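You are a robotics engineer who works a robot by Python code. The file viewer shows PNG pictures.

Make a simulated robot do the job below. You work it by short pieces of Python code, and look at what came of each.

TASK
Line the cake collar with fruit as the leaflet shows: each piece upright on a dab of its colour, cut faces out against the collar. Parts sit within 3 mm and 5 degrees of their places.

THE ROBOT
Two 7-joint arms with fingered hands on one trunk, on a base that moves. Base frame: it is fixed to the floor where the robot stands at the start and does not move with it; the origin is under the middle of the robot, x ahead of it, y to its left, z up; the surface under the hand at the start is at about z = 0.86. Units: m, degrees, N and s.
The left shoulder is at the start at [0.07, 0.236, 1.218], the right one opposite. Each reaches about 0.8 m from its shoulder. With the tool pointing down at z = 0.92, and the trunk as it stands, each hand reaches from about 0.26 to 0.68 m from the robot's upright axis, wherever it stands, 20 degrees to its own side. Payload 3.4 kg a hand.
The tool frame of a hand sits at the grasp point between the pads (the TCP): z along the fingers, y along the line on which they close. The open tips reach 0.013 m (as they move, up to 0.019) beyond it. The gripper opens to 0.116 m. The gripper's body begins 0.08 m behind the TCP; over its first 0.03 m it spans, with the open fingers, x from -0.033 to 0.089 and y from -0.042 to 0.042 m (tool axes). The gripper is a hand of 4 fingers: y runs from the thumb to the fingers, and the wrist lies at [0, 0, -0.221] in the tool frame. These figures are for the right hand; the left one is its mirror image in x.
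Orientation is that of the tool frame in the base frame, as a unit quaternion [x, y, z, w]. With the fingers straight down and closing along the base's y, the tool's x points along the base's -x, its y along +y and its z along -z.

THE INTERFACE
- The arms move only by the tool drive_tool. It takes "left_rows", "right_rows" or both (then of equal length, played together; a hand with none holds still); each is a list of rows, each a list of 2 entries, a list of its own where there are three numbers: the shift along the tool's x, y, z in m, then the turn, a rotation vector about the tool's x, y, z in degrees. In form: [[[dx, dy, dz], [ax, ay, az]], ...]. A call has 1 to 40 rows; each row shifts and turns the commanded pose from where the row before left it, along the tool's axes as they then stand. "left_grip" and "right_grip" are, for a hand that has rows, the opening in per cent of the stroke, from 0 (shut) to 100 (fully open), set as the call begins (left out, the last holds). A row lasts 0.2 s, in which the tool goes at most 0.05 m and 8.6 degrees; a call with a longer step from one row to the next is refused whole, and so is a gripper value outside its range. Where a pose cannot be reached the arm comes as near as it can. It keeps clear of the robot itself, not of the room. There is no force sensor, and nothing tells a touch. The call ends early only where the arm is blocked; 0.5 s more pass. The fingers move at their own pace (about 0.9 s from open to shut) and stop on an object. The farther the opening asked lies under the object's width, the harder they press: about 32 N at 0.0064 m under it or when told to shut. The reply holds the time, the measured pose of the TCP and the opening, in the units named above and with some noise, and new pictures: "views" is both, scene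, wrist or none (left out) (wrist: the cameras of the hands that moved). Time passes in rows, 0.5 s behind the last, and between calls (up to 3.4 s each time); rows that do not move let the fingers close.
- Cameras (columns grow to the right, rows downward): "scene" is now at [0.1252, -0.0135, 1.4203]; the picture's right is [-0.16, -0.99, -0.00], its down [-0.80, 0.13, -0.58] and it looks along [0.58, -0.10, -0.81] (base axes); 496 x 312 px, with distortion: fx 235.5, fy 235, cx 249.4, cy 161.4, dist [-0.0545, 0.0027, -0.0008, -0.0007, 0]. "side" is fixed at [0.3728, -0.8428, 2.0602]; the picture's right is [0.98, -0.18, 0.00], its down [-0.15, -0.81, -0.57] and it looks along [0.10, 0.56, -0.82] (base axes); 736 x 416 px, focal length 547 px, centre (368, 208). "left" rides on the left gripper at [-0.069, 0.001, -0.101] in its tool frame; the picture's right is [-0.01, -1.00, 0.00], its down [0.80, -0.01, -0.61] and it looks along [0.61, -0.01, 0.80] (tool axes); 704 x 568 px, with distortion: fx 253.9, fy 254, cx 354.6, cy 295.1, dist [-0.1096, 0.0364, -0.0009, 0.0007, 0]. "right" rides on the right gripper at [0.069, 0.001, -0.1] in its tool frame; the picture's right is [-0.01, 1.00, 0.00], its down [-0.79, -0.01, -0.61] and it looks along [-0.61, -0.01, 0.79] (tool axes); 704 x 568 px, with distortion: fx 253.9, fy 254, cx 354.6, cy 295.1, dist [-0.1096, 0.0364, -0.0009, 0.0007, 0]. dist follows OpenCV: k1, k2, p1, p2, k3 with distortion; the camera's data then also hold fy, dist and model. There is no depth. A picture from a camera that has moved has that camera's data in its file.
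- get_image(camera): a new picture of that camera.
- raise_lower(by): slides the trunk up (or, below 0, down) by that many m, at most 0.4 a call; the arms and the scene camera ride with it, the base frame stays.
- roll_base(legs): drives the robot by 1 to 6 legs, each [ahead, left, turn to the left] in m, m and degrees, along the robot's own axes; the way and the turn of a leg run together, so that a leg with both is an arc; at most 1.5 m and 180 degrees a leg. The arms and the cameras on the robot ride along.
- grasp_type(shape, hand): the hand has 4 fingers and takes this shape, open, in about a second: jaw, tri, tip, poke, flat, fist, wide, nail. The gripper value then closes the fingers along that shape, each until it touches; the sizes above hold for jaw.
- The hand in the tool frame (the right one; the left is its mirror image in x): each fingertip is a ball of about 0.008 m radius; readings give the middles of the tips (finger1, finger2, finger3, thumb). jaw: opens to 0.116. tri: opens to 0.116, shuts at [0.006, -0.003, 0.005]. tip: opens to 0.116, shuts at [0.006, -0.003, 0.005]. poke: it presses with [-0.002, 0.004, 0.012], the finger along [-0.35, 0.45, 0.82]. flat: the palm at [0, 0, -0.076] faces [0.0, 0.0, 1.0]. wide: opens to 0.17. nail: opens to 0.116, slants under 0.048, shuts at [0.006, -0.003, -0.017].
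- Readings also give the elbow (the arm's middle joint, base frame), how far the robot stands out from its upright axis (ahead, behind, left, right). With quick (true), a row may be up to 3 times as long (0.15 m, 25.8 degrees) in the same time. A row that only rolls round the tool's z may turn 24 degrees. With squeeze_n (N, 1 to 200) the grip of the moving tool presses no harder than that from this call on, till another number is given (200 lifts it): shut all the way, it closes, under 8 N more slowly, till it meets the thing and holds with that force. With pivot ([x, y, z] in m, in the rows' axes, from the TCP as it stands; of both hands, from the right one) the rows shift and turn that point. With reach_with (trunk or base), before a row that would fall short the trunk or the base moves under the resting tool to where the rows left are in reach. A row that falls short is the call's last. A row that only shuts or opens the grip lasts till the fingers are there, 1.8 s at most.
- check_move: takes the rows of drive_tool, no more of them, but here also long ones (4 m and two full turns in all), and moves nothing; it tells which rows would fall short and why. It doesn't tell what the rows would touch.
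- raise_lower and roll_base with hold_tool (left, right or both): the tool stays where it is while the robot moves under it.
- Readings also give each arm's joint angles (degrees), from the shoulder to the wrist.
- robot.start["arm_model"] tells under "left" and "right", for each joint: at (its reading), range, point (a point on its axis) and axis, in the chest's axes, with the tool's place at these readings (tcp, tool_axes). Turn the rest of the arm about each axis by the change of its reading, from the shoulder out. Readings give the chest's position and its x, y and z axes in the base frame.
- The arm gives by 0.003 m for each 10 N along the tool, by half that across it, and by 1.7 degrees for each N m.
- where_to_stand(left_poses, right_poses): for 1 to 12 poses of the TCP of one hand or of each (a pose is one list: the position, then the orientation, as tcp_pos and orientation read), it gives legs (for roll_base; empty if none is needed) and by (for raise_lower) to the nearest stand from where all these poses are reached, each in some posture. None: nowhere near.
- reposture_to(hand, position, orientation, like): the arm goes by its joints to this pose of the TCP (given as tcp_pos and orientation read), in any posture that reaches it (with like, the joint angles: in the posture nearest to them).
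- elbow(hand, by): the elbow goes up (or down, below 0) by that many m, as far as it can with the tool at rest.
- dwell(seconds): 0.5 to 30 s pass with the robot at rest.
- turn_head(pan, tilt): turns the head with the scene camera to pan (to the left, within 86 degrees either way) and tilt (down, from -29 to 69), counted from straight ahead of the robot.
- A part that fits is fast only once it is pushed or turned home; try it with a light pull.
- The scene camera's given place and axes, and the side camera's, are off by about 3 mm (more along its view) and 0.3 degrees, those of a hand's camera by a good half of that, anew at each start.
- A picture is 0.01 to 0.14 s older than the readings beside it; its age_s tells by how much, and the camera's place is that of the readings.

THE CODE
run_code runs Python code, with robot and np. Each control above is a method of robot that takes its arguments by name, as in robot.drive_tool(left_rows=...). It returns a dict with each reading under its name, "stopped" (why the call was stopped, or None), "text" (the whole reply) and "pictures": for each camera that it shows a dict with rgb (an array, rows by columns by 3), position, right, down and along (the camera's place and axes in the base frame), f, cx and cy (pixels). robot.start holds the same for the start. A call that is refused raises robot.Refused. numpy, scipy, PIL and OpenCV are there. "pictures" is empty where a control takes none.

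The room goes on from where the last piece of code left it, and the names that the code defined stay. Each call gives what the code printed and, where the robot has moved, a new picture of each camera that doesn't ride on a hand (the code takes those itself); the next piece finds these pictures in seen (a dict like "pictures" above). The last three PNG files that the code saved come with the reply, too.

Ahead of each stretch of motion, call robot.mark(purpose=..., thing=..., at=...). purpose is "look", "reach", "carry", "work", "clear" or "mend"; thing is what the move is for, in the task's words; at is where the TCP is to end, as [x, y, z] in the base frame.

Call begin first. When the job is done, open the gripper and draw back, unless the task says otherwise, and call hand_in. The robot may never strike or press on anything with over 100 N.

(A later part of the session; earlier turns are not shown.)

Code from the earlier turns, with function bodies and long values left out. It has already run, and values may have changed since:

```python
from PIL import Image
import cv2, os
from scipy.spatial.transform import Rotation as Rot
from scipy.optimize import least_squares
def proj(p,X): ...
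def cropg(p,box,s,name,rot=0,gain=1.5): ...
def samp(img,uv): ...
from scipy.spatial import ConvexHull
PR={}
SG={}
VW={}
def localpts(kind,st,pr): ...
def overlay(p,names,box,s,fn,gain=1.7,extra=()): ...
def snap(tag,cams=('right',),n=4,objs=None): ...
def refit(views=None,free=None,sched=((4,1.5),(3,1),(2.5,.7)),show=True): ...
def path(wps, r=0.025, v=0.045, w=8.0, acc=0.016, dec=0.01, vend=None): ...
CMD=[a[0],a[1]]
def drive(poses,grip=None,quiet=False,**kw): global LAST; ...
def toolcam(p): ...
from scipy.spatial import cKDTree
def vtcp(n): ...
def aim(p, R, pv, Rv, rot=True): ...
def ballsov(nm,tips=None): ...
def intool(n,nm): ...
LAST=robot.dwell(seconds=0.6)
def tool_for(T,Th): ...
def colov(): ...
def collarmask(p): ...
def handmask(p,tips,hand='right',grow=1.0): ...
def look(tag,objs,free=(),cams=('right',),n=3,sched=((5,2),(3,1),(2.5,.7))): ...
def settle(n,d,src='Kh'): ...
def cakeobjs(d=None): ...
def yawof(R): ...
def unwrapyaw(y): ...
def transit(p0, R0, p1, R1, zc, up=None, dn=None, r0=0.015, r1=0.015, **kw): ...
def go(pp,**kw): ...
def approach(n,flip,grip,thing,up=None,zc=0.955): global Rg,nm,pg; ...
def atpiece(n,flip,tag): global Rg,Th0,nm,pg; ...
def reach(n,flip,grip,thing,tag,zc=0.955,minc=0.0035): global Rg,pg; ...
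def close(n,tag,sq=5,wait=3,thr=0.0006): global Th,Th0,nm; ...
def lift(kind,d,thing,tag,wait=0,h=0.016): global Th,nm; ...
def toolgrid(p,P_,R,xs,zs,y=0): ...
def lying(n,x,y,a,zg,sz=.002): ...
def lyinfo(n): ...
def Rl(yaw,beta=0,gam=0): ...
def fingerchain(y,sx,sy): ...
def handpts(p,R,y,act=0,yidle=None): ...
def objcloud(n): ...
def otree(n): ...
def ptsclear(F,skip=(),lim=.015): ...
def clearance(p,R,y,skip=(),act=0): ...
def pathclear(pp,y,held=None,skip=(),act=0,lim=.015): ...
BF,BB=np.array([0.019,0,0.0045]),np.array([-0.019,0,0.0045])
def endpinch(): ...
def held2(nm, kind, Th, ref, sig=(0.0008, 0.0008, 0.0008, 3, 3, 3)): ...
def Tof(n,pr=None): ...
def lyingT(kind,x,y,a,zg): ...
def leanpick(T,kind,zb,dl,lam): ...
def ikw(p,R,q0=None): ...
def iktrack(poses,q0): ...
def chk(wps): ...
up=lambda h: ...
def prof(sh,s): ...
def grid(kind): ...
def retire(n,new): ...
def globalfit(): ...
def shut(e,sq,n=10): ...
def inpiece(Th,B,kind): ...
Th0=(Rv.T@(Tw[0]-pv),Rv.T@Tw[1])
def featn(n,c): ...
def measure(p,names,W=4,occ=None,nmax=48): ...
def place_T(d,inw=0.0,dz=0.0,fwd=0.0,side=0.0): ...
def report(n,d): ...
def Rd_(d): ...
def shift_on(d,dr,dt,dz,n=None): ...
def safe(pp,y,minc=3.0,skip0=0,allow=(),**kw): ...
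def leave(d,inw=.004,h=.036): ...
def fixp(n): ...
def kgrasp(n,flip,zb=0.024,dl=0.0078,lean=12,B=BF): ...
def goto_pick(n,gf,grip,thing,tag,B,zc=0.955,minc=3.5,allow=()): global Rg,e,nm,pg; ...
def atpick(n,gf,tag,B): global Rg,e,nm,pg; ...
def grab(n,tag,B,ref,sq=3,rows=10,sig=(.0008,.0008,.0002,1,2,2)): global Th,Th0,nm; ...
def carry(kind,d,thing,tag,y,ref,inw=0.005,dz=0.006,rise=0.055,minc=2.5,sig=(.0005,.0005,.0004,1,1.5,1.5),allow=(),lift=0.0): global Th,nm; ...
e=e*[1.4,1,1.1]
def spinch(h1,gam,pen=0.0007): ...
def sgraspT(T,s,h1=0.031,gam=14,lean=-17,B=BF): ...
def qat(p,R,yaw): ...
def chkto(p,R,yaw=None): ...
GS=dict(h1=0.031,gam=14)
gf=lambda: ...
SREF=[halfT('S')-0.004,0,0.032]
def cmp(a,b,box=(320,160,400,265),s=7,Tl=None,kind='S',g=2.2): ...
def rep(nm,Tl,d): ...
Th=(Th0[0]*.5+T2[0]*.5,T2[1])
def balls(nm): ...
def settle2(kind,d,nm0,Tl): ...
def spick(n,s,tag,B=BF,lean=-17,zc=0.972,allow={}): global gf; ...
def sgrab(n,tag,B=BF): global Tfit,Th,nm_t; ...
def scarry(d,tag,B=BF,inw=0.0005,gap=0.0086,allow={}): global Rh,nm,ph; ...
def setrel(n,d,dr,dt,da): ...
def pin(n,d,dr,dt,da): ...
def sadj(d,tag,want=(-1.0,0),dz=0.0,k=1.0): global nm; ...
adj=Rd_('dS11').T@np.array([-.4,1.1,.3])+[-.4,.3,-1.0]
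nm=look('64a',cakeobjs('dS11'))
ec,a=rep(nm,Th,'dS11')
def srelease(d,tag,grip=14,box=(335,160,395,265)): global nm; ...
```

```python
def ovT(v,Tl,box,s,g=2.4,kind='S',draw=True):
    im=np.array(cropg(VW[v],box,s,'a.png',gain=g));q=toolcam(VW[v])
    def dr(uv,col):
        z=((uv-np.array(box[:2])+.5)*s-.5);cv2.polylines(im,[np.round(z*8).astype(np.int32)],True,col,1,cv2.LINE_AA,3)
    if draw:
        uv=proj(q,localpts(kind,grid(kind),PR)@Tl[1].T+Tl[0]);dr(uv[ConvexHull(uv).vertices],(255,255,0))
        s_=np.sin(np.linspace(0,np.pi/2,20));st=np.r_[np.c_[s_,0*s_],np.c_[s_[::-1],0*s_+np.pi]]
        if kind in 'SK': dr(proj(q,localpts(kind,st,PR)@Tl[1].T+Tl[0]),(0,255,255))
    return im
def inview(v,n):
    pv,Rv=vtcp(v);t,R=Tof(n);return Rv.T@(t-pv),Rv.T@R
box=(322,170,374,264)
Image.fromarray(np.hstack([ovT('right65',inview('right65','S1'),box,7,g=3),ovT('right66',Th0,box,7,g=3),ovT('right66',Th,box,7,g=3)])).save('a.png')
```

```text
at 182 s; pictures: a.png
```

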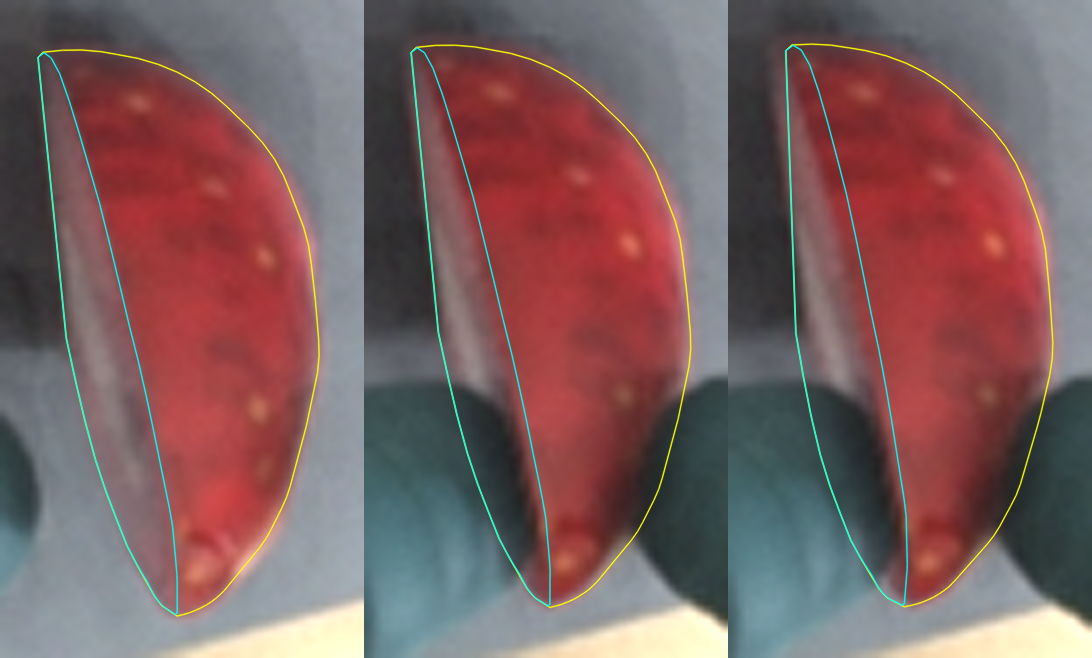

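```python
from scipy.ndimage import gaussian_filter,maximum_filter
def seedmap(v):
    im=VW[v]['f32'];g=im[...,1]/np.maximum(gaussian_filter(im[...,0],2.5),1e-3)
    return gaussian_filter(g,.8)-gaussian_filter(g,2.0)
def subpk(D,u,v):
    f=lambda a,b,c:0.5*(a-c)/(a-2*b+c)
    return np.array([u+f(D[v,u-1],D[v,u],D[v,u+1]),v+f(D[v-1,u],D[v,u],D[v+1,u])])
SS,TT=np.meshgrid(np.linspace(0,.98,200),np.linspace(0,np.pi,240),indexing='ij');SURF=localpts('S',np.c_[SS.ravel(),TT.ravel()],PR).reshape(200,240,3)
NRM=np.cross(np.gradient(SURF,axis=1),np.gradient(SURF,axis=0));NRM/=np.linalg.norm(NRM,axis=2,keepdims=True)+1e-15
if NRM[100,120,0]>0: NRM=-NRM
def seeds(v,Tl,thr=.012):
    q=toolcam(VW[v]);X=SURF.reshape(-1,3)@Tl[1].T+Tl[0];N=NRM.reshape(-1,3)@Tl[1].T;d=q['position']-X;c=(N*d).sum(1)/np.linalg.norm(d,axis=1)
    ok=(c>.33)&(TT.ravel()>.2)&(TT.ravel()<np.pi-.2)&(SS.ravel()<.9);uv=proj(q,X[ok]);tr=cKDTree(uv);D=seedmap(v);im=VW[v]['f32'];out=[]
    for y,x in zip(*np.nonzero((D==maximum_filter(D,5))&(D>thr))):
        dd,i=tr.query([x,y])
        if dd<.4 and (im[y-2:y+3,x-2:x+3,0]>1.25*im[y-2:y+3,x-2:x+3,1]).all():
            u=subpk(D,x,y);out.append((SURF.reshape(-1,3)[ok][tr.query(u)[1]],D[y,x]))
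    return out
def strack(va,Ta,vb,Tb,sig=(.0012,.0004,.0003,1,3,4),ref=None,rad=3.2,thr=.012,pts=None):
    ref=np.array(SREF if ref is None else ref);S=pts or seeds(va,Ta,thr);Pm=np.array([s[0] for s in S]);q=toolcam(VW[vb]);D=seedmap(vb)
    pk=np.array([subpk(D,x,y) for y,x in zip(*np.nonzero((D==maximum_filter(D,5))&(D>thr*.6))) if 2<x<700 and 2<y<564]);tr=cKDTree(pk)
    sg=np.r_[sig[:3],np.radians(sig[3:])]
    def T(x): R=Tb[1]@Rot.from_rotvec(x[3:]).as_matrix();return Tb[0]+Tb[1]@(ref+x[:3])-R@ref,R
    def pr(x): t,R=T(x);return proj(q,Pm@R.T+t)
    u0=pr(np.zeros(6));Ds=gaussian_filter(np.clip(D,0,.03),.5)
    sh=max(((a,b) for a in np.arange(-rad,rad+.1,.4) for b in np.arange(-rad,rad+.1,.4)),key=lambda s:samp(Ds,u0+s).sum())
    dd,j=tr.query(u0+sh);m=dd<1.6
    s=least_squares(lambda x:np.r_[((pr(x*sg)-pk[j])[m]/.2).ravel(),x],np.zeros(6),loss='soft_l1',f_scale=1.5);x=s.x*sg
    sd=np.sqrt(np.diag(np.linalg.inv(s.jac.T@s.jac)))*sg
    print('seeds',m.sum(),'of',len(m),'res',np.round(np.linalg.norm(pr(x)-pk[j],axis=1)[m],2),'moved',np.round(x[:3]*1e3,1),np.round(np.degrees(x[3:]),1),'sd',np.round(sd[:3]*1e3,1),np.round(np.degrees(sd[3:]),1))
    return T(x)
from scipy.spatial import cKDTree
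Ta=inview('right65','S1');print([(np.round(s[0]*1e3,1),round(float(s[1]),3)) for s in seeds('right65',Ta)])
Ts=strack('right65',Ta,'right66',Th0)
print('earlier ones:')
for n,a,b in [('S3','right50','right51'),('S4','right56','right57'),('S2','right60','right61')]:
    try: strack(a,inview(a,n),b,inview(b,n))
    except Exception as ex: print(n,ex)
```

```text
[(array([  3.8, -15.6,  13.7]), 0.109), (array([  0.4, -12.8,  19.9]), 0.078), (array([-1.9, -9.6, 23.5]), 0.098), (array([ 2.8, -8.1, 32.5]), 0.015), (array([ 1.1, -5.7, 33.5]), 0.106), (array([ 1.4, -3.1, 35.9]), 0.033)]
seeds 5 of 6 res [0.15 0.19 0.07 0.16 0.29] moved [ 0.3 -0.3 -0.1] [ 0.1 -1.1  0.1] sd [0.2 0.2 0.3] [0.5 0.7 1.3]
earlier ones:
seeds 2 of 2 res [0.05 0.03] moved [ 0.2  0.3 -0.1] [ 0.1 -0.8 -1.6] sd [0.6 0.2 0.3] [1.  2.6 2.9]
seeds 3 of 3 res [0.06 0.22 0.19] moved [ 0.9  0.1 -0.1] [-0.6  0.4 -1.3] sd [0.4 0.2 0.3] [0.8 1.6 3.1]
seeds 4 of 4 res [0.22 0.29 0.02 0.17] moved [-1.2  0.1 -0.1] [-1.5 -4.5  1. ] sd [0.4 0.2 0.3] [0.8 1.1 2.6]
at 182 s; pictures: none, as the robot has not moved
```

```python
Th=Ts
scarry('dS5','67',inw=0.001,gap=0.0082)
Tc=strack(nm_t,Th,nm,Th,sig=(.0006,.0005,.0005,2,2,2));rep(nm,Tc,'dS5')
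```

```text
dz 7.2
rows 17 clear {'collar': 0.3, '*tray': 0.7, '*collar': 2.5, '*Kp6': 6.6, '*sponge': 7.0, 'Kp6': 7.5, '*table': 8.2, 'B1': 14.4}
t 185.4 n 17 stop None p [0.4329 0.1467 0.9392] err mm [0.2 2.3 1.5] ypr [-124.36  -15.21  -16.9 ] errdeg [-0.   -0.08 -0.19] w 0.0026 q [91.3, -11.9, -105.9, 69.1, -81.5, 98.0, -43.0]
[[0.0189, 0.0113, 0.0055], [-0.0185, 0.0074, 0.0037], [-0.0188, -0.0071, 0.004], [0.0192, -0.0097, 0.0054]]
right67 n 411 med 0.21 seen tcp [0.4321 0.1458 0.9385] -cmd mm [-0.6  1.4  0.8] deg [-0.13 -0.07  0.04]
foot [ 0.2 -0.8  8. ] middle [ 0.2 -0.9  8. ] deg [0.1 0.1 0. ]
balls r/over rim [(62.2, 14.1), (77.9, 25.3), (90.7, 21.3), (82.5, 8.5)]
seeds 5 of 5 res [0.25 0.16 0.16 0.07 0.12] moved [-0.2 -0.3 -0.3] [1.3 1.3 1.3] sd [0.2 0.3 0.4] [0.6 0.6 1.2]
foot [-0.7 -0.5  7.8] middle [-0.3 -0.8  7.7] deg [1.4 1.4 1.3]
at 185 s; pictures: scene, side, t.png, a.png
```

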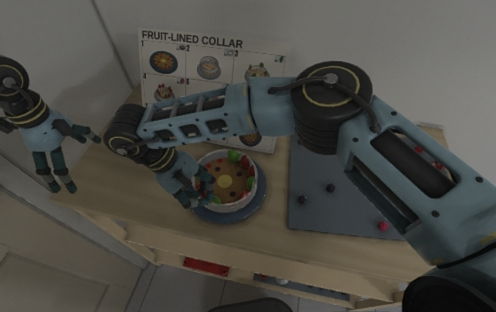

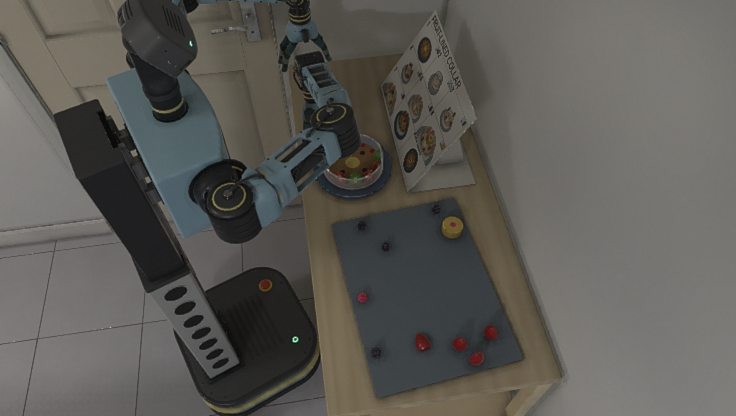

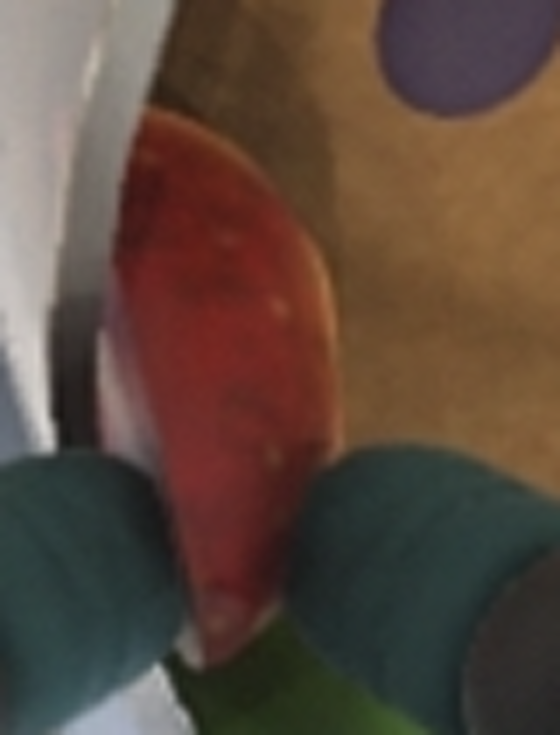

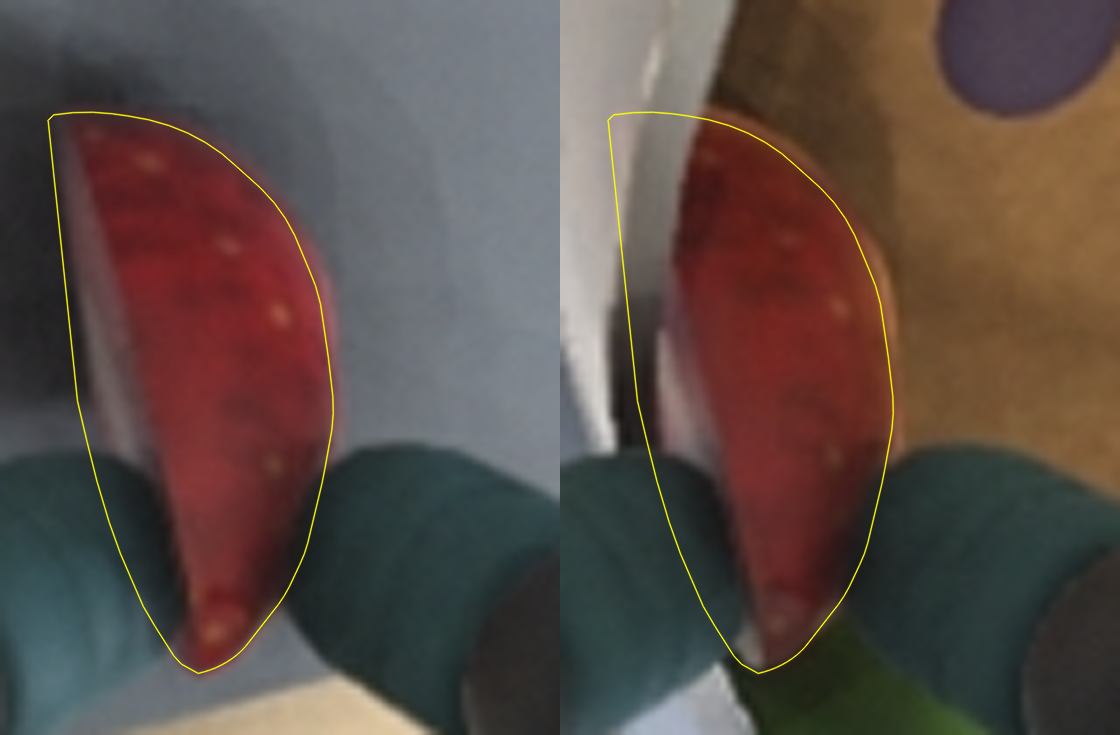

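```python
Th=Tc;nm_c=nm
def sfinal(nn,d):
    Tb=inview(nm,nn);Tf=strack(nm_c,Th,nm,Tb,sig=(.002,.002,.0002,.2,.2,4),ref=[0,0,0],rad=4)
    pv,Rv=vtcp(nm);t,R=pv+Rv@Tf[0],Rv@Tf[1];T=place_T(d);e_=T[1].T@(t-T[0]);a=Rot.from_matrix(T[1].T@R).as_rotvec(degrees=True);print('by seeds',np.round(e_*1e3,1),np.round(a,1));return e_[0]*1e3,e_[1]*1e3,a[2]
srelease('dS5','68',box=(315,160,375,265));fin=sfinal('Sp5','dS5')
```

```text
t 186.8 n 1 stop None p [0.4317 0.1467 0.9371] err mm [-1.   2.3 -0.6] ypr [-124.36  -15.21  -16.9 ] errdeg [-0.   -0.08 -0.19] w 0.0176 q [91.2, -11.8, -105.9, 69.1, -81.6, 97.9, -43.0]
[[0.019, 0.016, 0.0053], [-0.0192, 0.0162, 0.0043], [-0.0192, -0.0165, 0.0049], [0.0184, -0.0163, 0.0045]]
right68 n 441 med 0.24 seen tcp [0.4322 0.1459 0.9377] -cmd mm [-0.4  1.5 -0. ] deg [-0.1  -0.06  0.02]
Sp5 at dS5 radial/tangent/up mm [ 0.6 -0.1  0. ] deg [-0.  -0.   1.4]
seeds 4 of 5 res [0.29 0.27 0.52 0.18] moved [-0.1  0.1 -0.1] [ 0.1 -0.1 -3.2] sd [0.2 0.2 0.2] [0.2 0.2 1.2]
by seeds [ 0.5  0.  -0. ] [ 0.1 -0.1 -1.8]
at 187 s; pictures: scene, side, a.png, b.png
```

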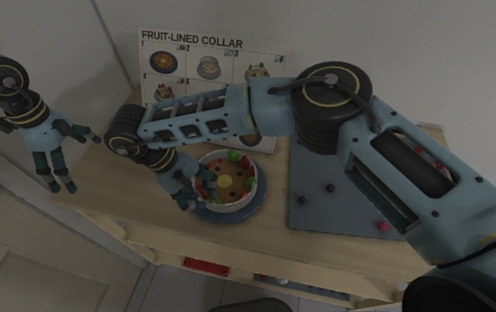

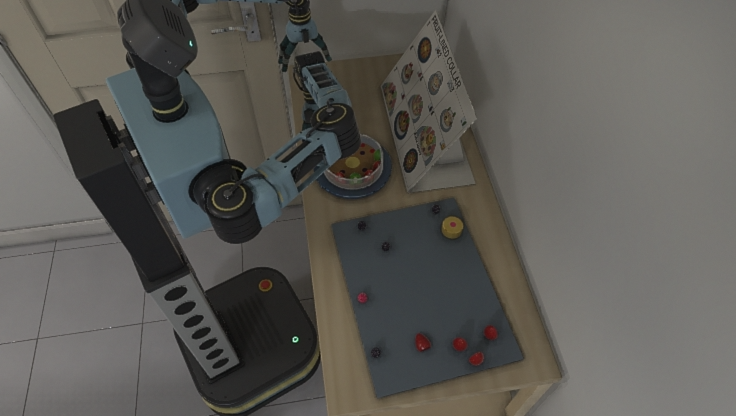

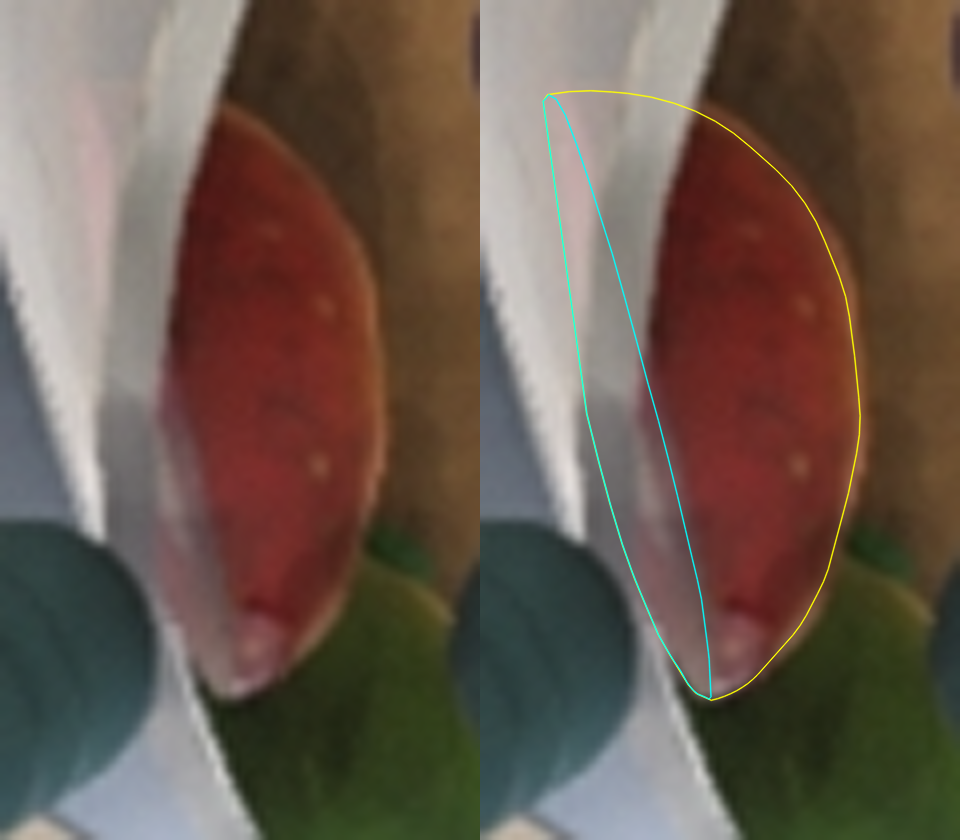

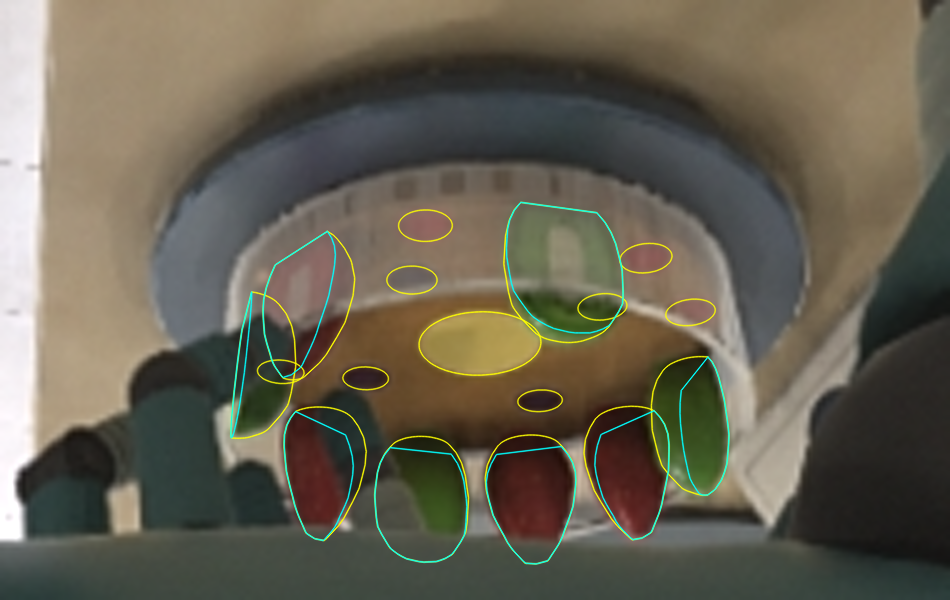

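```python
pin('Sp5','dS5',.5,0,-.3)
spick('S6',-1,'69')
```

```text
rows 21 clear {'collar': 3.6, 'Sp5': 5.7, 'S6': 6.8, 'Kp6': 14.0}
t 192.2 n 21 stop None p [ 0.6427 -0.4281  0.9125] err mm [0.5 1.9 0.6] ypr [144.32 -14.09 -17.04] errdeg [-0.09  0.21  0.12] w 0.0247 q [92.4, 68.6, -116.0, 55.6, -74.4, 93.0, -47.2]
right69 n 203 med 0.24 seen tcp [ 0.6418 -0.4285  0.9122] -cmd mm [-0.4  1.5  0.3] deg [-0.12  0.35  0.11]
S6 refit by [0.1 0.  0.1] ball in piece [-3.3  1.3 34.1] e [ 0.5 -1.5 -0.2] rot [-0.3 -0.2 -0. ]
[[0.0185, 0.0197, 0.0053], [-0.019, 0.0199, 0.005], [-0.0189, -0.02, 0.0051], [0.0186, -0.0212, 0.0039]]
at 192 s; pictures: scene, side, a.png
```

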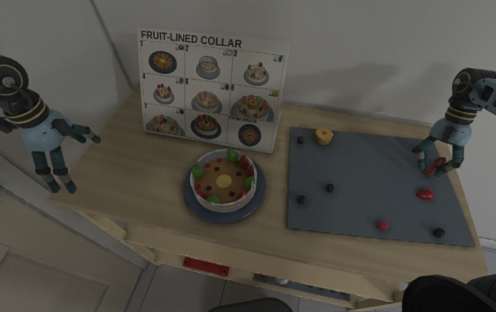

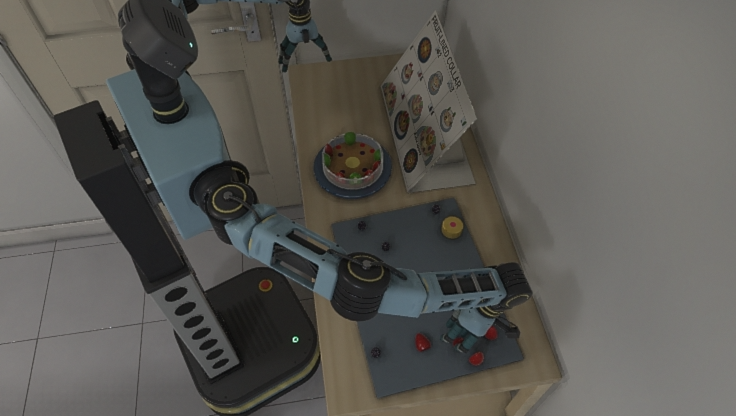

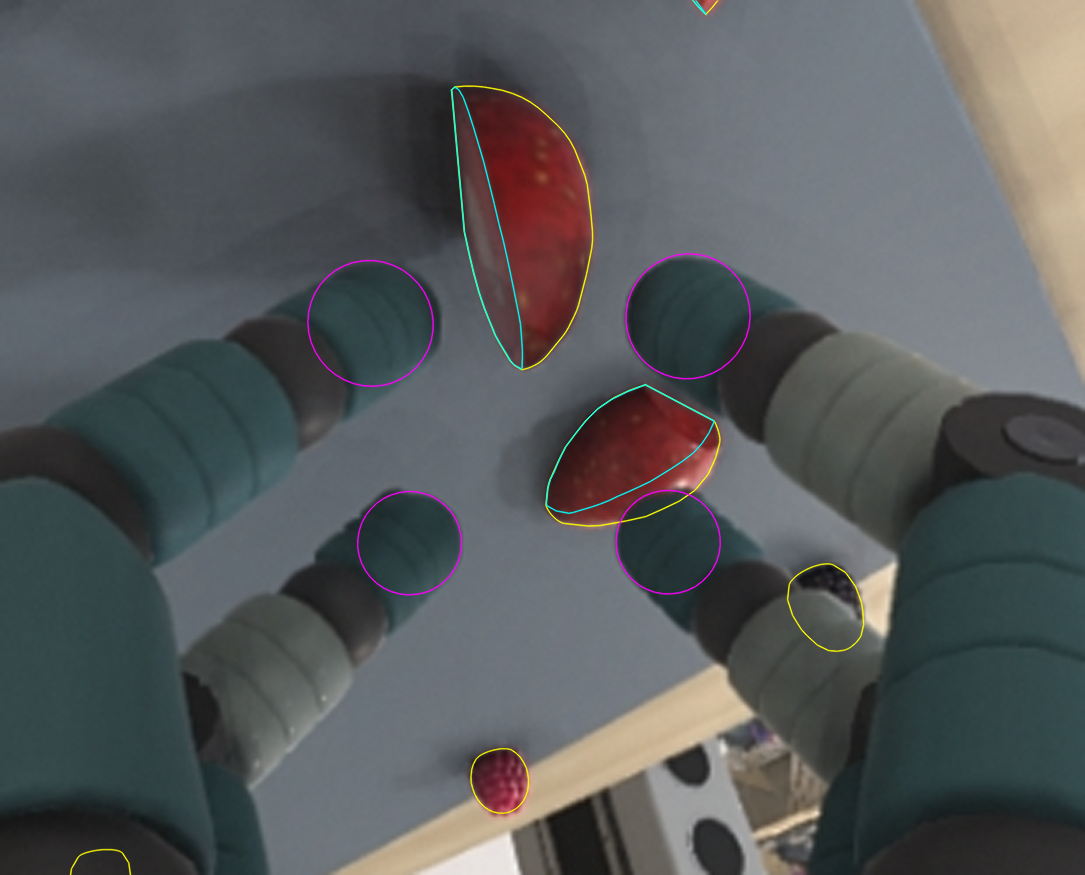

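```python
def sgrab(n,tag,B=BF,k=.8,box=(322,170,385,268)):
    global Th,nm_t,Tfit,Ts,e
    va=nm;Ta=inview(va,n);e=e*k
    grab(n,tag,B,SREF,sq=3,rows=9,sig=(.001,.0004,.0002,1,4,2));nm_t=nm;Tfit=Th
    Ts=strack(va,Ta,nm,Th0,sig=(.001,.0004,.0003,1,3,2.5))
    Th=((Ts[0]+Tfit[0])/2,Ts[1]@Rot.from_rotvec(Rot.from_matrix(Ts[1].T@Tfit[1]).as_rotvec()/2).as_matrix())
    Image.fromarray(np.hstack([ovT(va,Ta,box,7,g=2.6),ovT(nm,Th,box,7,g=2.6)])).save('a.png')
sgrab('S6','70')
```

```text
t 194.2 n 9 stop None p [ 0.6435 -0.4288  0.9129] err mm [0.9 2.3 1.2] ypr [144.21 -14.1  -17.02] errdeg [-0.11  0.21  0.02] w 0.0031 q [92.3, 68.4, -115.9, 55.1, -74.3, 93.1, -47.5]
[[0.0195, 0.01, 0.0053], [-0.0195, 0.006, 0.0037], [-0.0198, -0.0071, 0.0037], [0.018, -0.0112, 0.005]]
right70 n 150 med 0.48 seen tcp [ 0.6424 -0.4296  0.9125] -cmd mm [-0.2  1.5  0.8] deg [-0.13  0.3  -0.  ]
held n 55 med 0.21 moved mm [0.4 0.1 0.1] deg [ 0.1 -0.1 -2.1] sd [0.2 0.2 0.2] [0.5 0.4 0.8]
ball in piece before [ 4.2  0.1 34.5] now [ 3.9  0.  34.4] face at 8.2
seeds 5 of 7 res [0.17 0.17 0.19 0.12 0.21] moved [ 0.9  0.  -0.1] [ 0.6  0.6 -1.5] sd [0.2 0.2 0.3] [0.7 0.7 1.4]
at 194 s; pictures: scene, side, a.png
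```

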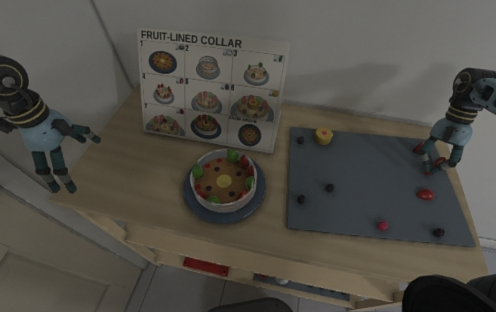

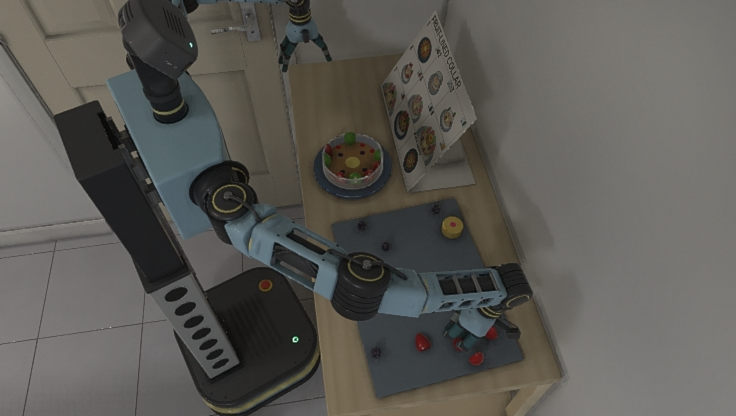

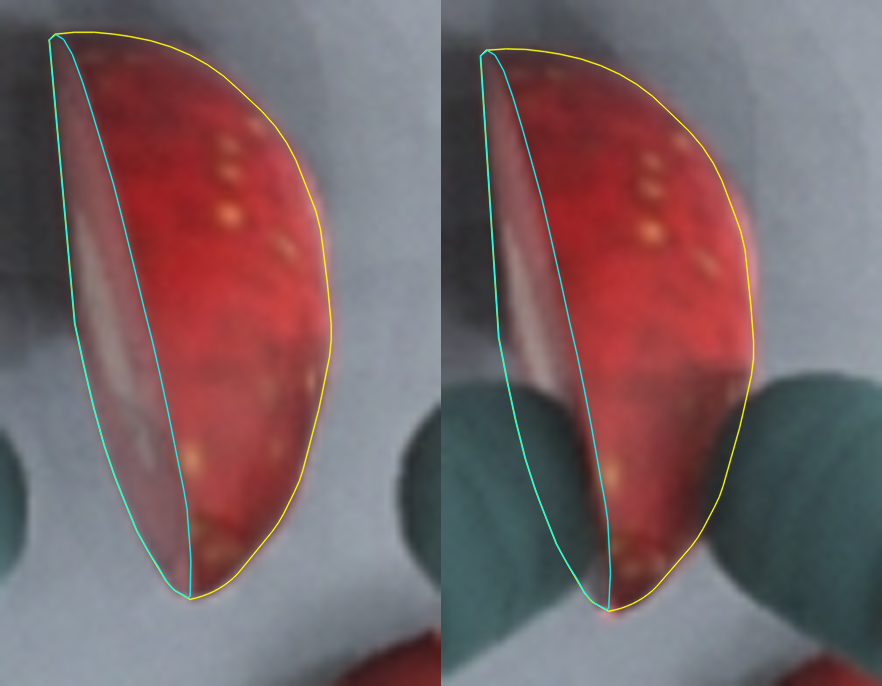

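```python
def leafmin(d):
    ph,Rh=tool_for(place_T(d,.001,.008),Th);pp=transit(*CMD,ph,Rh,ph[2]+.048,r0=.02,r1=.012,acc=.010,dec=.005)
    return pathclear(pp,.011,lim=.1).get('leaf')
lm=leafmin('dS1');print('leaf',lm);assert lm is None or lm>25
scarry('dS1','71',inw=0.001,gap=0.0082)
Tc=strack(nm_t,Th,nm,Th,sig=(.0006,.0005,.0005,2,2,2));rep(nm,Tc,'dS1')
```

```text
leaf 42.8
dz 7.2
rows 23 clear {'collar': 0.2, '*tray': 1.0, '*collar': 1.9, '*sponge': 7.0, '*Kp0': 7.9, '*table': 8.4}
t 199.8 n 23 stop None p [0.5624 0.1676 0.9367] err mm [-0.8  3.  -0.7] ypr [117.88 -14.12 -16.52] errdeg [-0.27  0.1   0.07] w 0.0032 q [88.2, 1.9, -104.2, 46.0, -59.3, 80.5, 34.2]
[[0.0195, 0.01, 0.0053], [-0.0195, 0.006, 0.0037], [-0.0198, -0.0071, 0.0037], [0.018, -0.0102, 0.0042]]
right71 n 370 med 0.21 seen tcp [0.5622 0.1667 0.9377] -cmd mm [-1.   2.1  0.3] deg [-0.29  0.2   0.11]
foot [-1.2  2.2  7.5] middle [-1.1  2.2  7.5] deg [-0.2  0.3  0.1]
balls r/over rim [(62.0, 12.8), (78.1, 24.2), (89.6, 21.0), (81.9, 9.3)]
seeds 7 of 9 res [0.08 0.21 0.12 0.25 0.16 0.71 0.34] moved [-0.  -0.3 -0.1] [ 0.1 -1.8  1.8] sd [0.2 0.3 0.4] [0.7 0.8 1. ]
foot [-0.2  1.8  7.3] middle [-0.6  1.9  7.3] deg [-0.1 -1.5  1.9]
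at 200 s; pictures: scene, side, t.png, a.png
```

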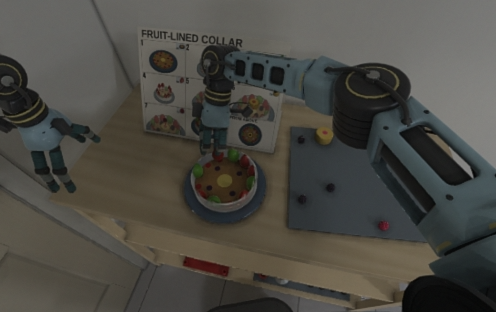

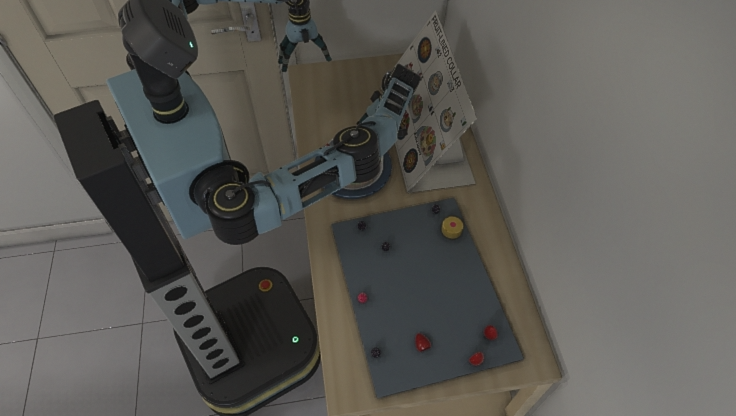

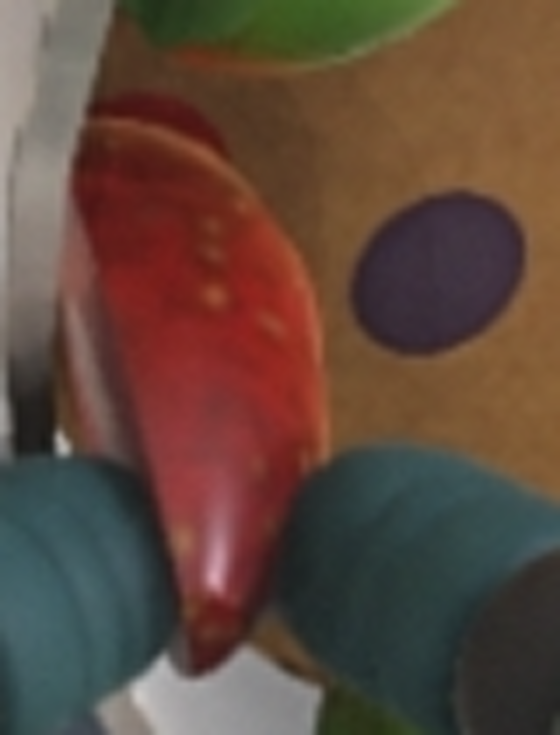

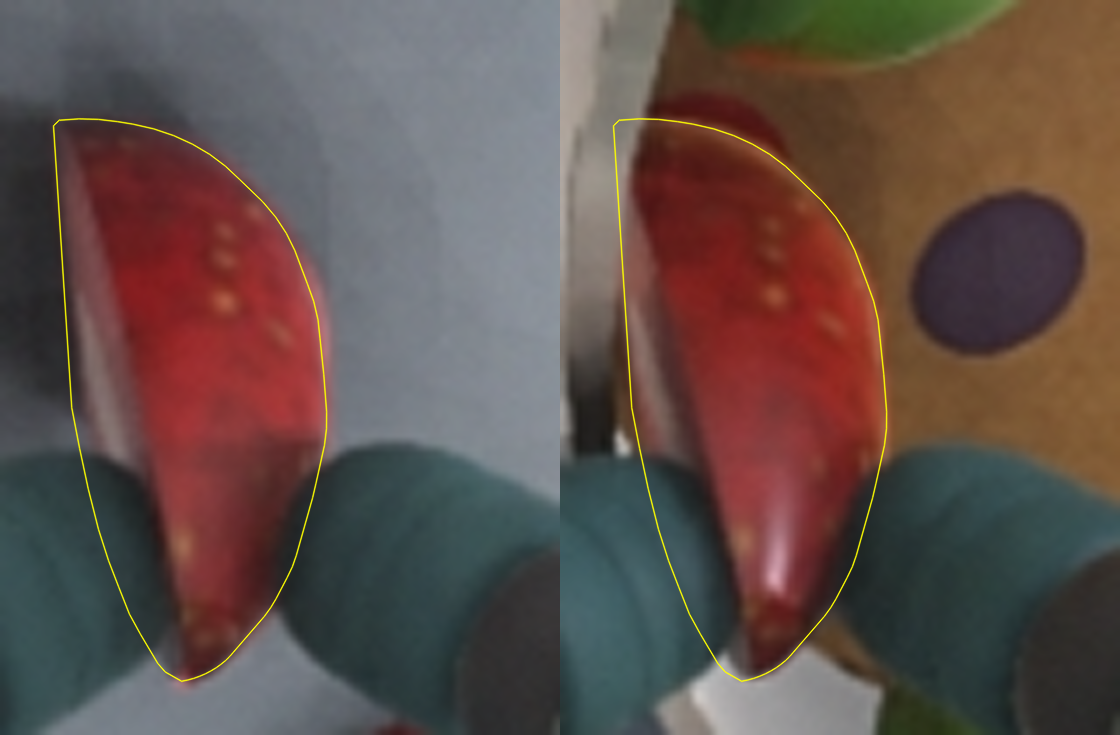

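```python
def sadj(d,tag,want=(-.8,0),dz=0.0,k=.65,ka=.7):
    global nm
    ec,a=rep(nm,Th,d);Rd=Rd_(d)
    v=np.array([want[0]-ec[0]*1e3,want[1]-ec[1]*1e3,0])*k+[0,0,dz];dR=Rot.from_rotvec(Rd@(-np.radians(a)*ka)).as_matrix();print('shift',v.round(1))
    c=CMD[0]+CMD[1]@(Th[0]+Th[1]@[.002,0,.0165]);p1=c+dR@(CMD[0]-c)+Rd@v/1e3
    drive(path([tuple(CMD),(p1,dR@CMD[1])],acc=.004,dec=.003))
    nm=look(tag,cakeobjs(d));r=rep(nm,Th,d);balls(nm);return r
Th=Tc
ec,a=sadj('dS1','72',ka=.6)
```

```text
foot [-0.2  1.8  7.3] middle [-0.6  1.9  7.3] deg [-0.1 -1.5  1.9]
shift [-0.1 -1.2  0. ]
t 201.0 n 4 stop None p [0.564  0.1652 0.9385] err mm [-0.3  1.5  1.1] ypr [116.52 -14.97 -16.52] errdeg [-0.29  0.03 -0.16] w 0.0032 q [88.1, 2.1, -104.0, 45.4, -58.9, 80.9, 34.8]
right72 n 378 med 0.26 seen tcp [0.5645 0.1643 0.9381] -cmd mm [0.1 0.6 0.7] deg [-0.04  0.01  0.06]
foot [-0.  -1.1  7.7] middle [-0.3 -1.1  7.7] deg [ 0.1 -0.9  0.7]
balls r/over rim [(62.5, 13.3), (77.9, 24.7), (89.5, 21.4), (82.4, 9.6)]
at 201 s; pictures: scene, side
```

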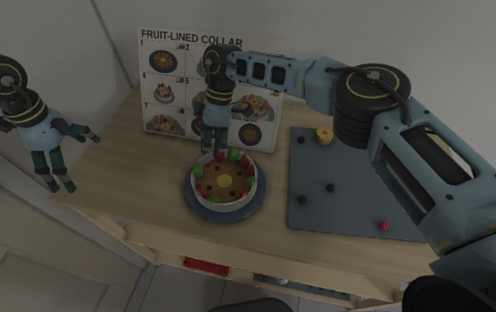

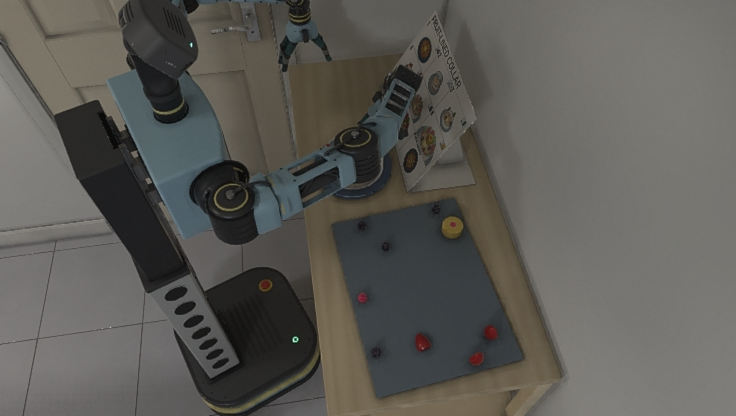

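```python
nm_c=nm
srelease('dS1','73',box=(315,160,375,265));fin=sfinal('Sp1','dS1')
```

```text
t 202.2 n 1 stop None p [0.5641 0.1655 0.9383] err mm [-0.2  1.8  0.9] ypr [116.68 -14.94 -16.53] errdeg [-0.27  0.01 -0.01] w 0.0163 q [88.1, 2.1, -104.0, 45.4, -58.9, 80.9, 34.7]
[[0.0194, 0.0167, 0.005], [-0.0188, 0.0159, 0.0054], [-0.0189, -0.0158, 0.0044], [0.0177, -0.0171, 0.005]]
right73 n 412 med 0.26 seen tcp [0.5646 0.1646 0.9379] -cmd mm [0.3 0.9 0.5] deg [-0.05 -0.    0.09]
Sp1 at dS1 radial/tangent/up mm [ 1.1 -0.3 -0. ] deg [0.  0.  0.7]
seeds 7 of 8 res [1.21 0.42 0.35 0.62 0.31 0.36 0.57] moved [-0.3 -0.3  0.1] [-0.1 -0.   0.7] sd [0.2 0.2 0.2] [0.2 0.2 0.9]
by seeds [ 0.8 -0.6  0.1] [-0.1 -0.   1.5]
at 202 s; pictures: scene, side, a.png, b.png
```

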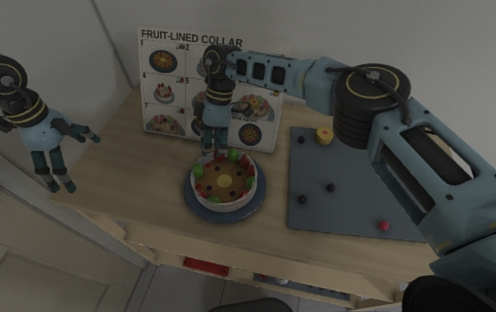

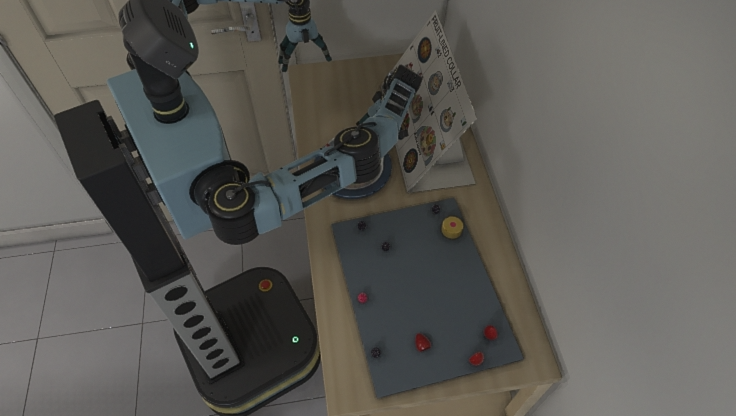

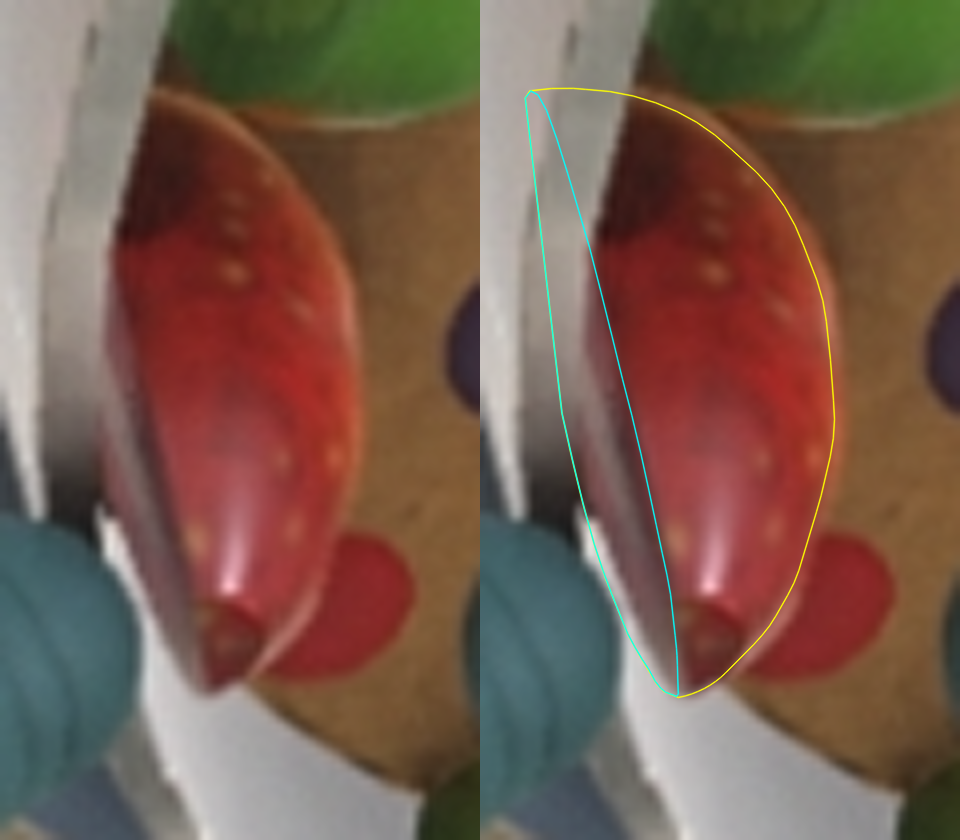

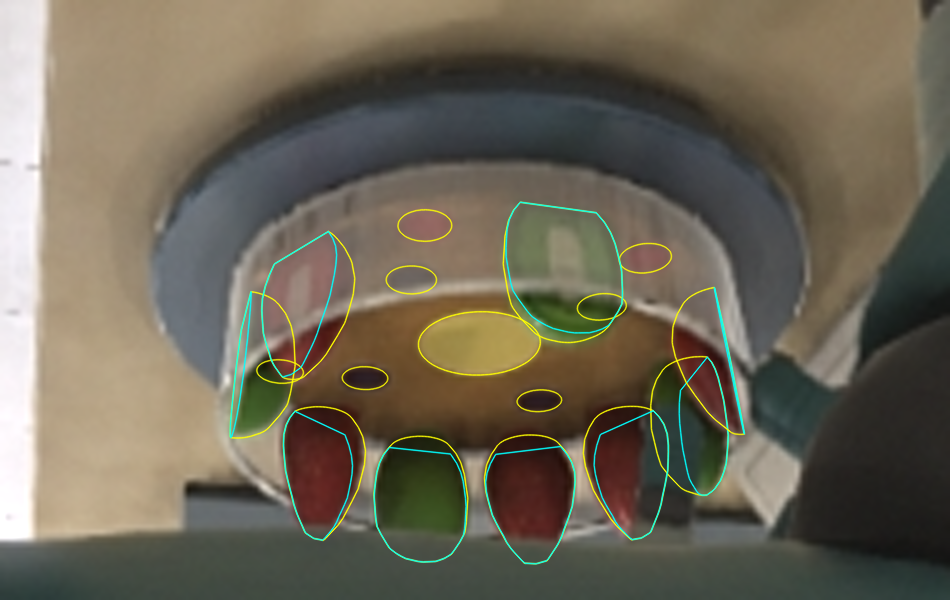

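```python
pin('Sp1','dS1',.8,-.6,1)
def leafto(p,R,zc=.972): return pathclear(transit(*CMD,p,R,zc,r0=.01,r1=.02),.02,lim=.1).get('leaf')
lm=leafto(*sgraspT(Tof('S7'),-1,**GS));print('leaf',lm);assert lm is None or lm>25
spick('S7',-1,'74')
```

```text
leaf 33.2
rows 22 clear {'collar': 3.4, 'Sp1': 4.7, 'S7': 6.8}
t 207.8 n 22 stop None p [ 0.6661 -0.4792  0.9134] err mm [0.6 0.1 1.5] ypr [-172.33  -14.22  -17.14] errdeg [-0.36  0.17 -0.22] w 0.0229 q [90.6, 69.2, -113.3, 57.4, -91.0, 88.4, -86.3]
right74 n 104 med 0.25 seen tcp [ 0.665  -0.479   0.9125] -cmd mm [-0.4  0.3  0.6] deg [-0.14  0.09 -0.22]
S7 refit by [-0.  -0.   0.2] ball in piece [-3.9  0.4 34.5] e [ 0.4 -0.3 -0.6] rot [-0.  -0.2  0.4]
[[0.0187, 0.0196, 0.005], [-0.0191, 0.0203, 0.0049], [-0.0192, -0.0206, 0.0055], [0.0178, -0.0199, 0.0045]]
at 208 s; pictures: scene, side, a.png
```

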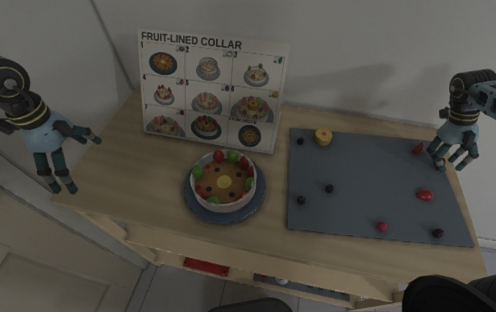

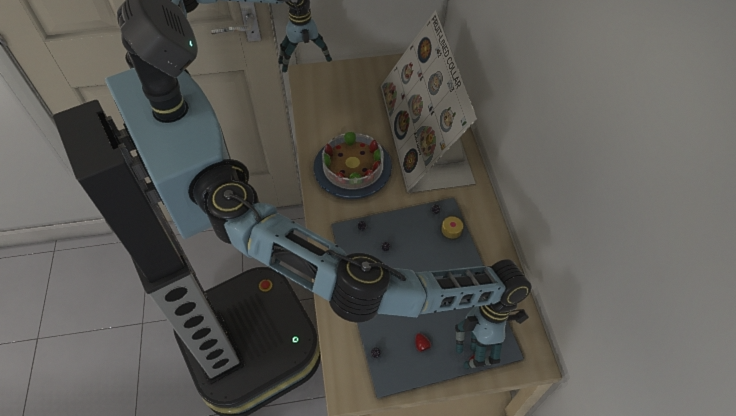

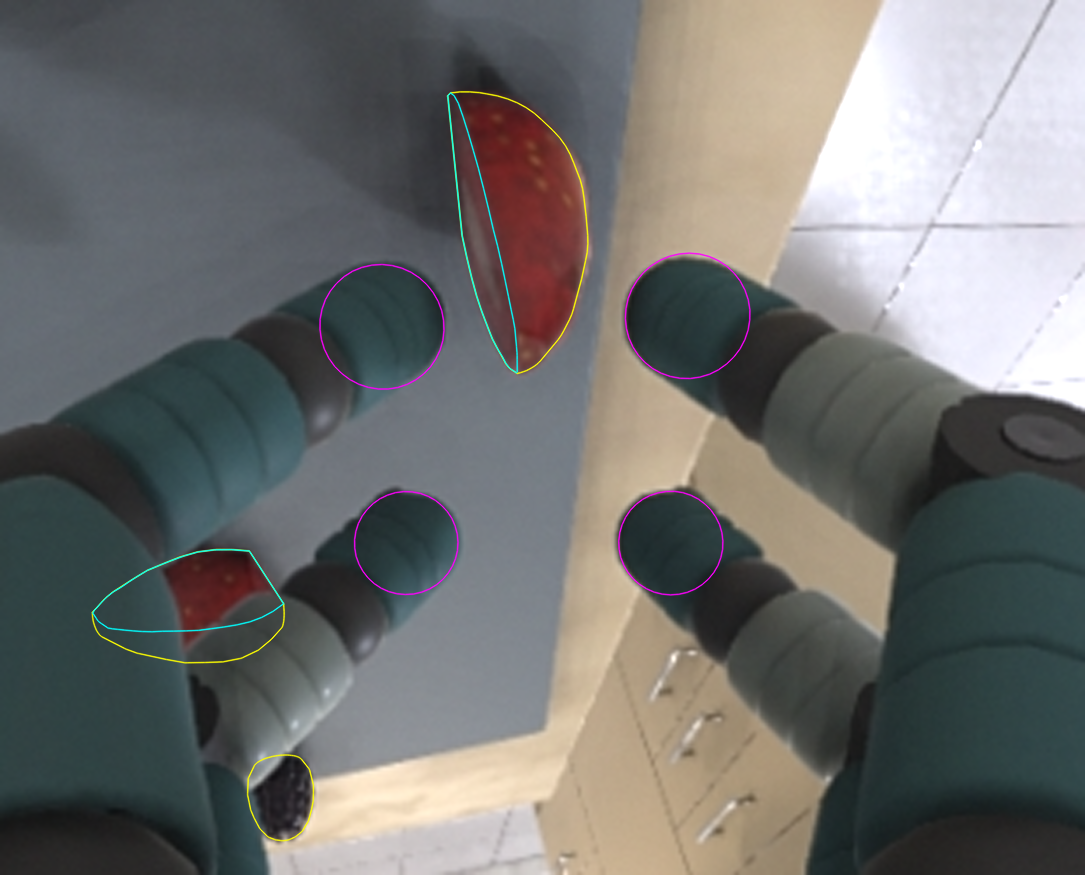

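```python
sgrab('S7','75')
```

```text
t 210.4 n 9 stop None p [ 0.6661 -0.4788  0.9136] err mm [0.3 0.7 2.2] ypr [-172.33  -14.22  -17.14] errdeg [-0.36  0.17 -0.22] w 0.0001 q [90.6, 69.2, -113.3, 57.5, -91.0, 88.4, -86.3]
[[0.0183, 0.0122, 0.0048], [-0.0183, 0.007, 0.0034], [-0.0195, -0.0068, 0.0039], [0.0183, -0.0094, 0.0043]]
right75 n 48 med 0.27 seen tcp [ 0.665  -0.4784  0.9125] -cmd mm [-0.8  1.1  1.1] deg [-0.1   0.08 -0.24]
held n 55 med 0.29 moved mm [-0.8  0.2  0. ] deg [-0.3 -0.2  0.4] sd [0.2 0.2 0.2] [0.5 0.4 0.8]
ball in piece before [ 4.8  0.3 34.5] now [ 5.6  0.1 34.5] face at 8.2
seeds 7 of 7 res [0.23 0.06 0.26 0.47 0.16 0.19 0.13] moved [-0.9 -0.1 -0. ] [0.3 0.2 3.6] sd [0.2 0.2 0.3] [0.5 0.8 1.2]
at 210 s; pictures: scene, side, a.png
```

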